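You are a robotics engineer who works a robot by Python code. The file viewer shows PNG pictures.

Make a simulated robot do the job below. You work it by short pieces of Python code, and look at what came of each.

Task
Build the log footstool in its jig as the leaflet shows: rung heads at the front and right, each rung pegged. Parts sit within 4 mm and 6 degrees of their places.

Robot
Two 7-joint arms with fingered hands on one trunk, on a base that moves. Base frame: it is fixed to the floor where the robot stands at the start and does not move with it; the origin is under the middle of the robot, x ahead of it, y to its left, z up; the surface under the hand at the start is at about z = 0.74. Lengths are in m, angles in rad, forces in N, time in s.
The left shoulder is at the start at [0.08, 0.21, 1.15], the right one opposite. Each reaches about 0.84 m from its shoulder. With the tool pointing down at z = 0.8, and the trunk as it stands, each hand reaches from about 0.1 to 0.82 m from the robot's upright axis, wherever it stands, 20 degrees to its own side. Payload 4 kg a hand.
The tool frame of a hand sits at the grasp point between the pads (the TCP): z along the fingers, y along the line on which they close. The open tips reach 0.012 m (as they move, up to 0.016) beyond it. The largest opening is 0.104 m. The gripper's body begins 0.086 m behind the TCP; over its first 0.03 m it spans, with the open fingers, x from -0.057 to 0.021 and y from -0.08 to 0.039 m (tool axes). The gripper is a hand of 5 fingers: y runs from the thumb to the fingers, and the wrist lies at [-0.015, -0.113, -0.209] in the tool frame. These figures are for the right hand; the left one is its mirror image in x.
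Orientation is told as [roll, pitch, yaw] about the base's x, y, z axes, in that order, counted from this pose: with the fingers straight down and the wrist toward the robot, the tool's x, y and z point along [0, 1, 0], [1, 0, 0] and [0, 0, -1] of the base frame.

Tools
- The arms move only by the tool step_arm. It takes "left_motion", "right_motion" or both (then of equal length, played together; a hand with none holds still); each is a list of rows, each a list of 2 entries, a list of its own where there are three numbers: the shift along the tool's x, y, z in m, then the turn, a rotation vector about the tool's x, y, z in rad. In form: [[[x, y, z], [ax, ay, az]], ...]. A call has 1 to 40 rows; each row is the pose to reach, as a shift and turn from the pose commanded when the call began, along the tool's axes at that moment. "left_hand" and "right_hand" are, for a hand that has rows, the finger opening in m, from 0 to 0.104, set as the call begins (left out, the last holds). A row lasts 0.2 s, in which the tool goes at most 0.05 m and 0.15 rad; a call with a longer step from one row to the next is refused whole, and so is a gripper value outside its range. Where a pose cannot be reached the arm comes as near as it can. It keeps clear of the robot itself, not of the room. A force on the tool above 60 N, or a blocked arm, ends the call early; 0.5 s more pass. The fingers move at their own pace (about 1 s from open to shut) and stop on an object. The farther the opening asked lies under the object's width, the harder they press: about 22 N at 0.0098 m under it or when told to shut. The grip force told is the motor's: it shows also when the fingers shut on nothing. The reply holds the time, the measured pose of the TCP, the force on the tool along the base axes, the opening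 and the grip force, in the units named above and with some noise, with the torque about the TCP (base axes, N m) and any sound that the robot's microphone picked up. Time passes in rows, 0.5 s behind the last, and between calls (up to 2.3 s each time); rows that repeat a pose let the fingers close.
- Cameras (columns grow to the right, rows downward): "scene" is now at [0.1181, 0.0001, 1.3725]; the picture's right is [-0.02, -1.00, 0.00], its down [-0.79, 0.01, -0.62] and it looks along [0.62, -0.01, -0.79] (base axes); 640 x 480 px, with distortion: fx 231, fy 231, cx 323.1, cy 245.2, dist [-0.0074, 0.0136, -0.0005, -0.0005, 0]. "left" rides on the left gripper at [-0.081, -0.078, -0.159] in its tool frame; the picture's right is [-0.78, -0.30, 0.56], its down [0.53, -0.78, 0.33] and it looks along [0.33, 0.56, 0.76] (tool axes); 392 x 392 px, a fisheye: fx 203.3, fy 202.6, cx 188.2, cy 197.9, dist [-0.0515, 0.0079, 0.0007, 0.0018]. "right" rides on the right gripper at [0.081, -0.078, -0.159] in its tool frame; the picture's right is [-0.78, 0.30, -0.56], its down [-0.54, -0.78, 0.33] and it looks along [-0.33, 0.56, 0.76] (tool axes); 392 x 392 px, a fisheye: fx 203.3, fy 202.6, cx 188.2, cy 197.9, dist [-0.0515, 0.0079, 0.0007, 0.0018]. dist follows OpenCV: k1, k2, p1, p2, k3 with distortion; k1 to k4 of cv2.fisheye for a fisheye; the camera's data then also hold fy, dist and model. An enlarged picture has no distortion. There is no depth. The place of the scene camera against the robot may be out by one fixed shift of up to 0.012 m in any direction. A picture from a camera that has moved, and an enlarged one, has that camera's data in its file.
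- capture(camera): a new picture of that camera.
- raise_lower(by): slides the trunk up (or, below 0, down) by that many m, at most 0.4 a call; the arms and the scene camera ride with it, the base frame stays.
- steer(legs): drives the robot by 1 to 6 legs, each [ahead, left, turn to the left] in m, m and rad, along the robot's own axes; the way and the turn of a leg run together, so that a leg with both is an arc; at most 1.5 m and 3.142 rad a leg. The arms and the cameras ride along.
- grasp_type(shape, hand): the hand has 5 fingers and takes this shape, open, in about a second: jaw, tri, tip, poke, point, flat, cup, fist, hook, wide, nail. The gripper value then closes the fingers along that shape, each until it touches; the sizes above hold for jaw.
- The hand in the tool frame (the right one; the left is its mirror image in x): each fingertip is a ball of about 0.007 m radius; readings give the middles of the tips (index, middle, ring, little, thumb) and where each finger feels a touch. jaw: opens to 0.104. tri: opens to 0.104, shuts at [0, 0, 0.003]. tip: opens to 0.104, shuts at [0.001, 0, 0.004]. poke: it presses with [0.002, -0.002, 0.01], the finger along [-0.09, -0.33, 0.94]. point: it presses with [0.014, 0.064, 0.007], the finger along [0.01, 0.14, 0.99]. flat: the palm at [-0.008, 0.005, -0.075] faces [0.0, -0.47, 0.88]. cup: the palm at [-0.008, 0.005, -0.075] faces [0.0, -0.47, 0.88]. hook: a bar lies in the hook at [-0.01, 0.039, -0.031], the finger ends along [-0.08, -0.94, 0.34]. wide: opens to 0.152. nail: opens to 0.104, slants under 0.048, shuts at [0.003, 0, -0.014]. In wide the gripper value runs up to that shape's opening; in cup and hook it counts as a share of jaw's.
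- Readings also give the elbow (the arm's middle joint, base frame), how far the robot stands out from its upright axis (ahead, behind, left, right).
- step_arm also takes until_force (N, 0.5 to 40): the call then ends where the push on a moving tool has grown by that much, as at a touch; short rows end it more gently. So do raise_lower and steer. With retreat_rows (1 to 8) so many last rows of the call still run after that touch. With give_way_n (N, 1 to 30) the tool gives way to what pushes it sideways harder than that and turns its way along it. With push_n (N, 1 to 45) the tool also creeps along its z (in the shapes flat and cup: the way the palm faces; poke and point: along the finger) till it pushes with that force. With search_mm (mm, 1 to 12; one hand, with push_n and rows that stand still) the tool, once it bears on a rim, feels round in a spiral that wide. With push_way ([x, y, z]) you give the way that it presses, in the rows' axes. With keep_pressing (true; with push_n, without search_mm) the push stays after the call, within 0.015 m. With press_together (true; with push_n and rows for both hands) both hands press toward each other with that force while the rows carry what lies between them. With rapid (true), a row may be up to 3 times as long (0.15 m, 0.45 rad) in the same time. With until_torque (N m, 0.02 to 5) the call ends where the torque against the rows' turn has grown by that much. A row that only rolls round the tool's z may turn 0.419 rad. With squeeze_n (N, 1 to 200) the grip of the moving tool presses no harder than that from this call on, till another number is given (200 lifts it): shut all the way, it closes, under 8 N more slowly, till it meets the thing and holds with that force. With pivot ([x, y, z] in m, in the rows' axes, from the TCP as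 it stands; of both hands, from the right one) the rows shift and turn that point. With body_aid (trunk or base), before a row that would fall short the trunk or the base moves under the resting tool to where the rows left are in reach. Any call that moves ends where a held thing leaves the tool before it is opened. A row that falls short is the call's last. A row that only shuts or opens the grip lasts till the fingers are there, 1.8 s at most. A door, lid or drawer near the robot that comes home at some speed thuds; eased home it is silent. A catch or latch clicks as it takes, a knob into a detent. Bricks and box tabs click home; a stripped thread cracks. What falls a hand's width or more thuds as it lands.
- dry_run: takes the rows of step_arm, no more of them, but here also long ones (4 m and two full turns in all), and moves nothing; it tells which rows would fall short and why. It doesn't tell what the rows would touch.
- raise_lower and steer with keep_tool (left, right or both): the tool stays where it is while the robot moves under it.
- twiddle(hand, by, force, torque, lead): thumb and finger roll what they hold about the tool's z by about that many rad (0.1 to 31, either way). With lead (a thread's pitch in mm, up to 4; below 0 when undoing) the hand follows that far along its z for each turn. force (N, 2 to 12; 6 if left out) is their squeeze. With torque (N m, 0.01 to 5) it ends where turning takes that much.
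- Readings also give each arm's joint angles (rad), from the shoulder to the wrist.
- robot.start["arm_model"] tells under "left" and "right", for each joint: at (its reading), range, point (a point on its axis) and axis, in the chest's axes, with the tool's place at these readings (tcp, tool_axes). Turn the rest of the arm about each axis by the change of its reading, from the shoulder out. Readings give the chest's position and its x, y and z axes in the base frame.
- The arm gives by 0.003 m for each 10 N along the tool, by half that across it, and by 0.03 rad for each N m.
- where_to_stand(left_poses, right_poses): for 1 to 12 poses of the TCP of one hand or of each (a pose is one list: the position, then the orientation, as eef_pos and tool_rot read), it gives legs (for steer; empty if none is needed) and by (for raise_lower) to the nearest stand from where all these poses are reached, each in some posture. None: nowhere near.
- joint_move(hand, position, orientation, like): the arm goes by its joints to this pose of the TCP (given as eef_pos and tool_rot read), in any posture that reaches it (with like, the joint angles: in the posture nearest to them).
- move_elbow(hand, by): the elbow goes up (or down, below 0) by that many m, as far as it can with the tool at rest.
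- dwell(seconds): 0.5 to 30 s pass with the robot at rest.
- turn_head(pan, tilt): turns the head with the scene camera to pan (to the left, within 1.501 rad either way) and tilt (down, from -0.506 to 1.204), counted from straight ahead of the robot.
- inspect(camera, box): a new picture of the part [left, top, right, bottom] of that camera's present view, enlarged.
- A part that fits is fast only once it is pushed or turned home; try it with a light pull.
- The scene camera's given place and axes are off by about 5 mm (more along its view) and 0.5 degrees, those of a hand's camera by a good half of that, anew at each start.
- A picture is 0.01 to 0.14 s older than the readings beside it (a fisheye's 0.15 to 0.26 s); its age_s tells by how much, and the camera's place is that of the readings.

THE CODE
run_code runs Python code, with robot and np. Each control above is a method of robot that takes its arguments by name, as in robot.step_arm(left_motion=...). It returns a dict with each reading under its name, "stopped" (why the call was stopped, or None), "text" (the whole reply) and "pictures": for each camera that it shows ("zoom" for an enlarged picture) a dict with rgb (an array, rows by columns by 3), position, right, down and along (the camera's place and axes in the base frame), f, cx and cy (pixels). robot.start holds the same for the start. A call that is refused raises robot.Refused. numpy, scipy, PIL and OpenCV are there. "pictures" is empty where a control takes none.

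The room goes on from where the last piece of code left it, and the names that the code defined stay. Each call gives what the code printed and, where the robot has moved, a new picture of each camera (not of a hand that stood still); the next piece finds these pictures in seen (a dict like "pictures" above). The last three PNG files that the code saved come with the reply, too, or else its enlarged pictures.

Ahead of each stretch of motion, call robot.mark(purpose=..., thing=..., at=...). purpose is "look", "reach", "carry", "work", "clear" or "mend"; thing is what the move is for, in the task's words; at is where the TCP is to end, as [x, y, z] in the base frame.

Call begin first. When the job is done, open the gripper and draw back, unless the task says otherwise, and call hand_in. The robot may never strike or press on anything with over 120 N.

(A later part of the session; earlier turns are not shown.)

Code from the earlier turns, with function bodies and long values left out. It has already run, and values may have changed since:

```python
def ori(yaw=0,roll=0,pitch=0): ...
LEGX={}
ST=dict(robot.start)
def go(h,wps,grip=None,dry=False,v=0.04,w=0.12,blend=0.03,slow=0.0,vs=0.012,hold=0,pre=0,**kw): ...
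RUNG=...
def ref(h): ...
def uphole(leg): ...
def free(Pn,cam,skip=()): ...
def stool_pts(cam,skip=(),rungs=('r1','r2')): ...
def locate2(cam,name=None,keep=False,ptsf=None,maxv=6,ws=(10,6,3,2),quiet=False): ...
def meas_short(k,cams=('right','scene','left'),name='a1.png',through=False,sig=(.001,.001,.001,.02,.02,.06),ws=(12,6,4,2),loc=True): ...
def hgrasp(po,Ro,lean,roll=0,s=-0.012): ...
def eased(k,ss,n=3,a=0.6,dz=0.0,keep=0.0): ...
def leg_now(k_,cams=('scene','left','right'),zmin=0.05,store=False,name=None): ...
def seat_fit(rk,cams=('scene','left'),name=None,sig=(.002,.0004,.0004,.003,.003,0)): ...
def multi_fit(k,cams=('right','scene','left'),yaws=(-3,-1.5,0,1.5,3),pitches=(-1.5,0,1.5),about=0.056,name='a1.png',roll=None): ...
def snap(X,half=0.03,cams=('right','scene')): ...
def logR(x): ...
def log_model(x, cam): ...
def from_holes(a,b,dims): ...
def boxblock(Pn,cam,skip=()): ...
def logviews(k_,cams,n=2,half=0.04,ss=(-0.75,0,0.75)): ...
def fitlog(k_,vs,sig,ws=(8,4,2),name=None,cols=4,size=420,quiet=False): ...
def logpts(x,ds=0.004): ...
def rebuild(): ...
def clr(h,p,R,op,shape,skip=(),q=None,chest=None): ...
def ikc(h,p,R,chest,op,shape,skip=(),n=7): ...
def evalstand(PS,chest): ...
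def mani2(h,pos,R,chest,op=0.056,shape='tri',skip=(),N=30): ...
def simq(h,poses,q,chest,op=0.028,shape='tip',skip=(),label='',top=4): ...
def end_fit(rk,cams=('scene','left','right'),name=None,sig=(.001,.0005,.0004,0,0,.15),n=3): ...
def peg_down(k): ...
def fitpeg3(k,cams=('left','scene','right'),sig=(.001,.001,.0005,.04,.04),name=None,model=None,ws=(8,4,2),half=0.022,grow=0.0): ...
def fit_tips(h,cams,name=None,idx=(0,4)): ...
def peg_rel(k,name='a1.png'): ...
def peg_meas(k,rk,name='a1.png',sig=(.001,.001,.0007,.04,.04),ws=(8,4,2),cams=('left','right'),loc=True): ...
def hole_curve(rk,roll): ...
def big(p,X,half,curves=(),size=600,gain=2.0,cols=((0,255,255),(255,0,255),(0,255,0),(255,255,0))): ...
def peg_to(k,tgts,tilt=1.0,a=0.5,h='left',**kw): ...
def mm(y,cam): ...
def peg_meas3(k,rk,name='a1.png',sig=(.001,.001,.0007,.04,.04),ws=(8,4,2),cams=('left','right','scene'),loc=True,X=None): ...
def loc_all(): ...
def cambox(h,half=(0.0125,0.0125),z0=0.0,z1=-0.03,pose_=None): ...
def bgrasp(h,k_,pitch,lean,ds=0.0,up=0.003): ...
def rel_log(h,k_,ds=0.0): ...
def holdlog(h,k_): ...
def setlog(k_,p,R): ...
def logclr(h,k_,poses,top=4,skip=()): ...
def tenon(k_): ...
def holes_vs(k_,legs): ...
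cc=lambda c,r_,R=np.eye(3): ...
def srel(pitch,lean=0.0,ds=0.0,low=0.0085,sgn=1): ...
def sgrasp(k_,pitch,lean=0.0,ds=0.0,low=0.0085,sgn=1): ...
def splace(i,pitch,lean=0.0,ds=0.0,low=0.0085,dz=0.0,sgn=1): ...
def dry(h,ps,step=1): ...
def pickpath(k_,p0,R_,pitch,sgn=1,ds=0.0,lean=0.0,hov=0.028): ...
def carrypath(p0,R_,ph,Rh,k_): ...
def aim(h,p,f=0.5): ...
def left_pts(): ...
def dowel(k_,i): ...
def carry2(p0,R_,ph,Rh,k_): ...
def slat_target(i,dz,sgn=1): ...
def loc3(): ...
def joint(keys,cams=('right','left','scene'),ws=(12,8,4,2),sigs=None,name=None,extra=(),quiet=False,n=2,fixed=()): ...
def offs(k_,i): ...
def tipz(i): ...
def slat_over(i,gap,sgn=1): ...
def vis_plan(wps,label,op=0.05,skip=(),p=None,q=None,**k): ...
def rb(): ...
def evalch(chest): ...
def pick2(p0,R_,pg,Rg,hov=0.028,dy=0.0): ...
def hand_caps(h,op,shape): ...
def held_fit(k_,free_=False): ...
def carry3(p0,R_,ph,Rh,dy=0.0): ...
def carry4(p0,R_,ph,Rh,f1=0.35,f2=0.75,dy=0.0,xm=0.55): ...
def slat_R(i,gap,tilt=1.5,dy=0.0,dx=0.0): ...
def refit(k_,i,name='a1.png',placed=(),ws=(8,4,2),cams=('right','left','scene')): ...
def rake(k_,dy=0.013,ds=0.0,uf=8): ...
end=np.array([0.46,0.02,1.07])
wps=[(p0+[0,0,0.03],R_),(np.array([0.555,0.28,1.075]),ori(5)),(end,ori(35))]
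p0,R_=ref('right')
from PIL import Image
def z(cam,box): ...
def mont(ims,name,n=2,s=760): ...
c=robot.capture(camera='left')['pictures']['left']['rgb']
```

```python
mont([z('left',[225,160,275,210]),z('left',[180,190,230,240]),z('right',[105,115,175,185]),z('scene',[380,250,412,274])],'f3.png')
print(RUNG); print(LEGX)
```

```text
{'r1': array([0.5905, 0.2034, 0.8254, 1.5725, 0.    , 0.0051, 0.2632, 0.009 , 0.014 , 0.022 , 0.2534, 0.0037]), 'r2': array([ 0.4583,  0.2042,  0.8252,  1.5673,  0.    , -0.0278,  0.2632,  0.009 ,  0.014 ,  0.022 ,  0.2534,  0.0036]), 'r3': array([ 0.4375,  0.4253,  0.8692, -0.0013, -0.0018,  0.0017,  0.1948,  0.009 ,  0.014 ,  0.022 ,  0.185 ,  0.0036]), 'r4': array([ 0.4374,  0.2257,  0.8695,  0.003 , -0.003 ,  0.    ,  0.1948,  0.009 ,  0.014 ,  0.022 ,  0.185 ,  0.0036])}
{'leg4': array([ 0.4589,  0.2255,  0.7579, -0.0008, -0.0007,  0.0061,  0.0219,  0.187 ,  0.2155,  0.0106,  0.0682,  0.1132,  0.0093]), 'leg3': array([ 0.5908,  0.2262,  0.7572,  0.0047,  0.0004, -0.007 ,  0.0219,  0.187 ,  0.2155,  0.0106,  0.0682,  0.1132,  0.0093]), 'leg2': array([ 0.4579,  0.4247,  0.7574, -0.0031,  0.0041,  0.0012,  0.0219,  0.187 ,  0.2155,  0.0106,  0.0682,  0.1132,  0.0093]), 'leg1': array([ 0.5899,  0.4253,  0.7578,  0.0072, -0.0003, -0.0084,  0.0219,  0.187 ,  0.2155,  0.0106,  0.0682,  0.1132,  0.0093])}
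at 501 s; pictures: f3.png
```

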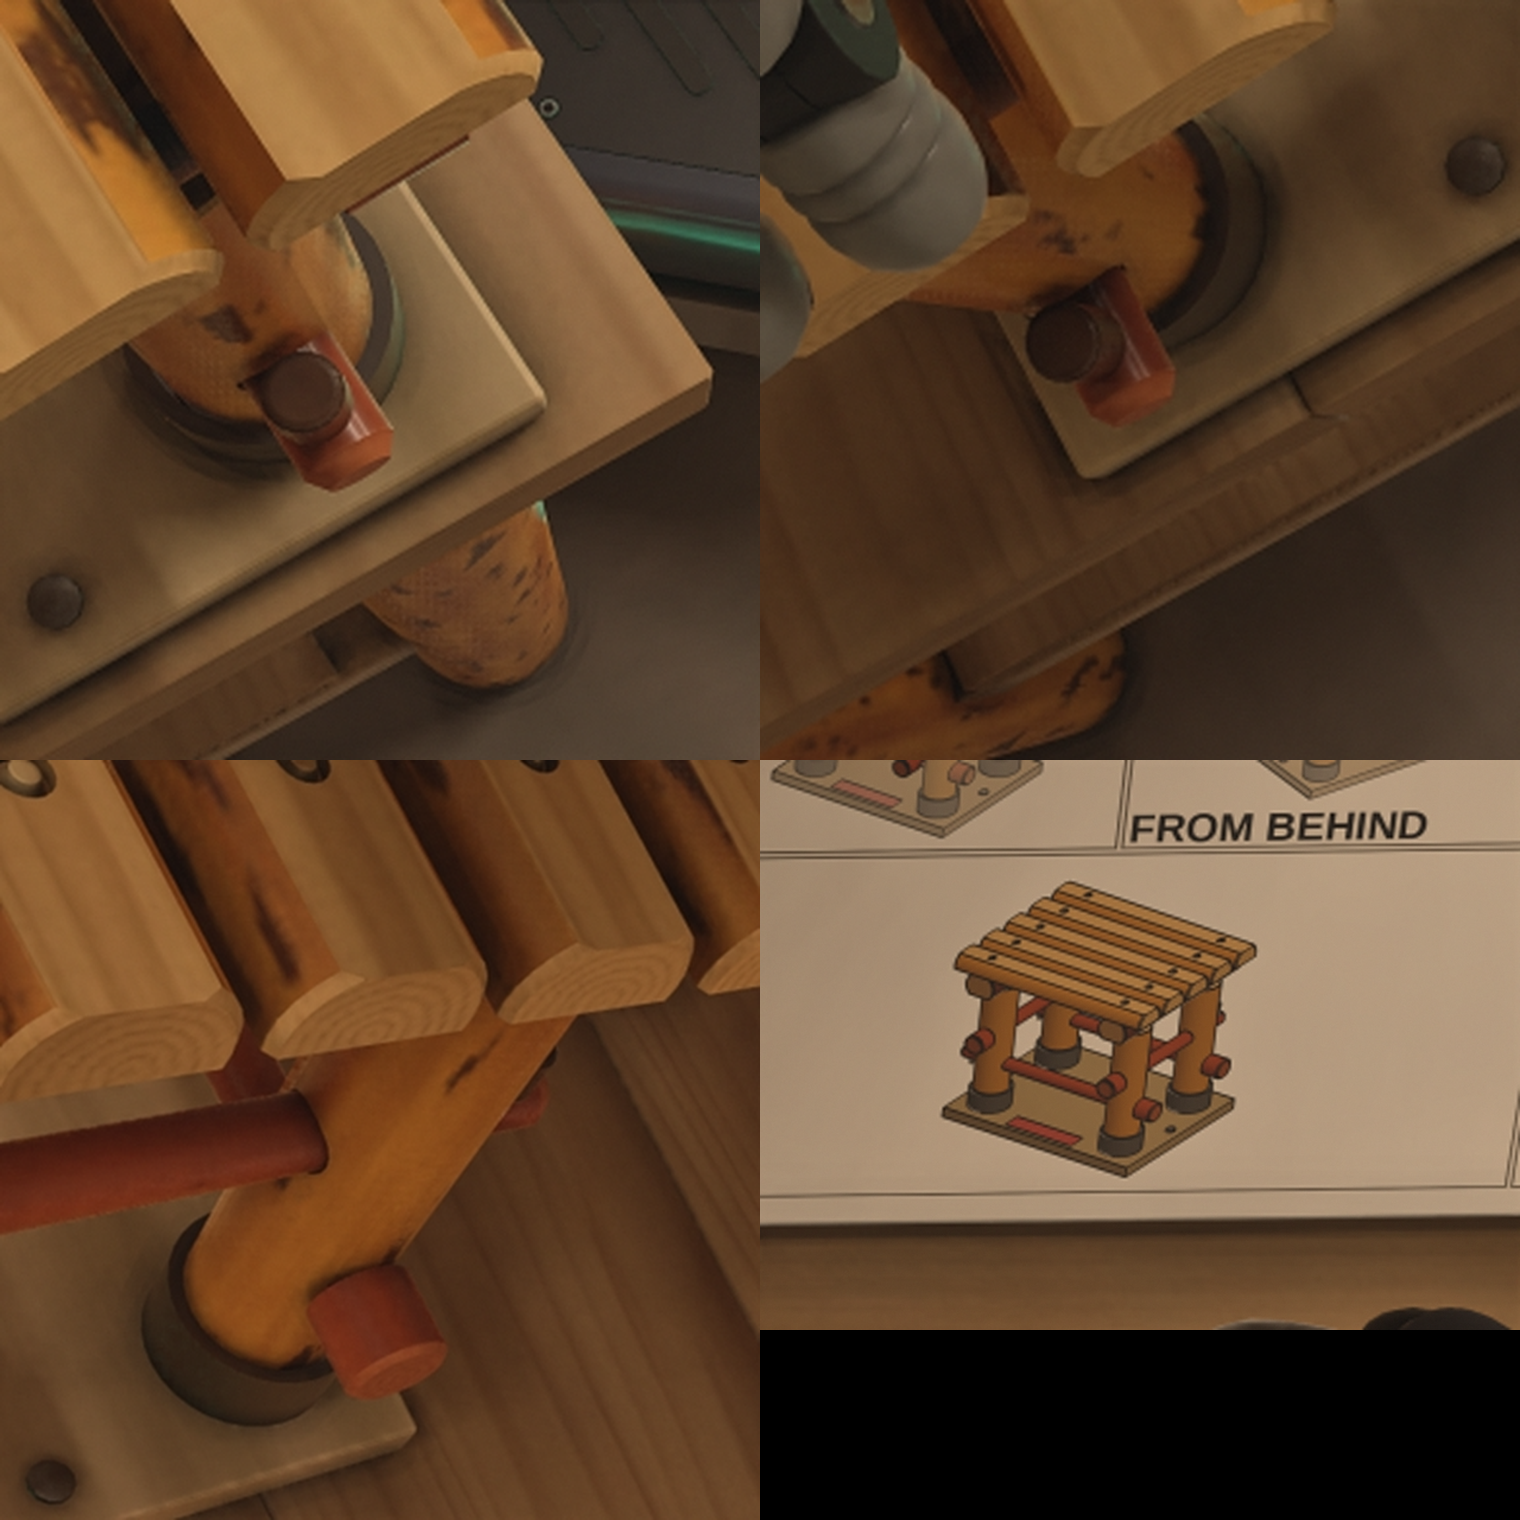

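Request:
hand_in()

```text
Handed in.
```

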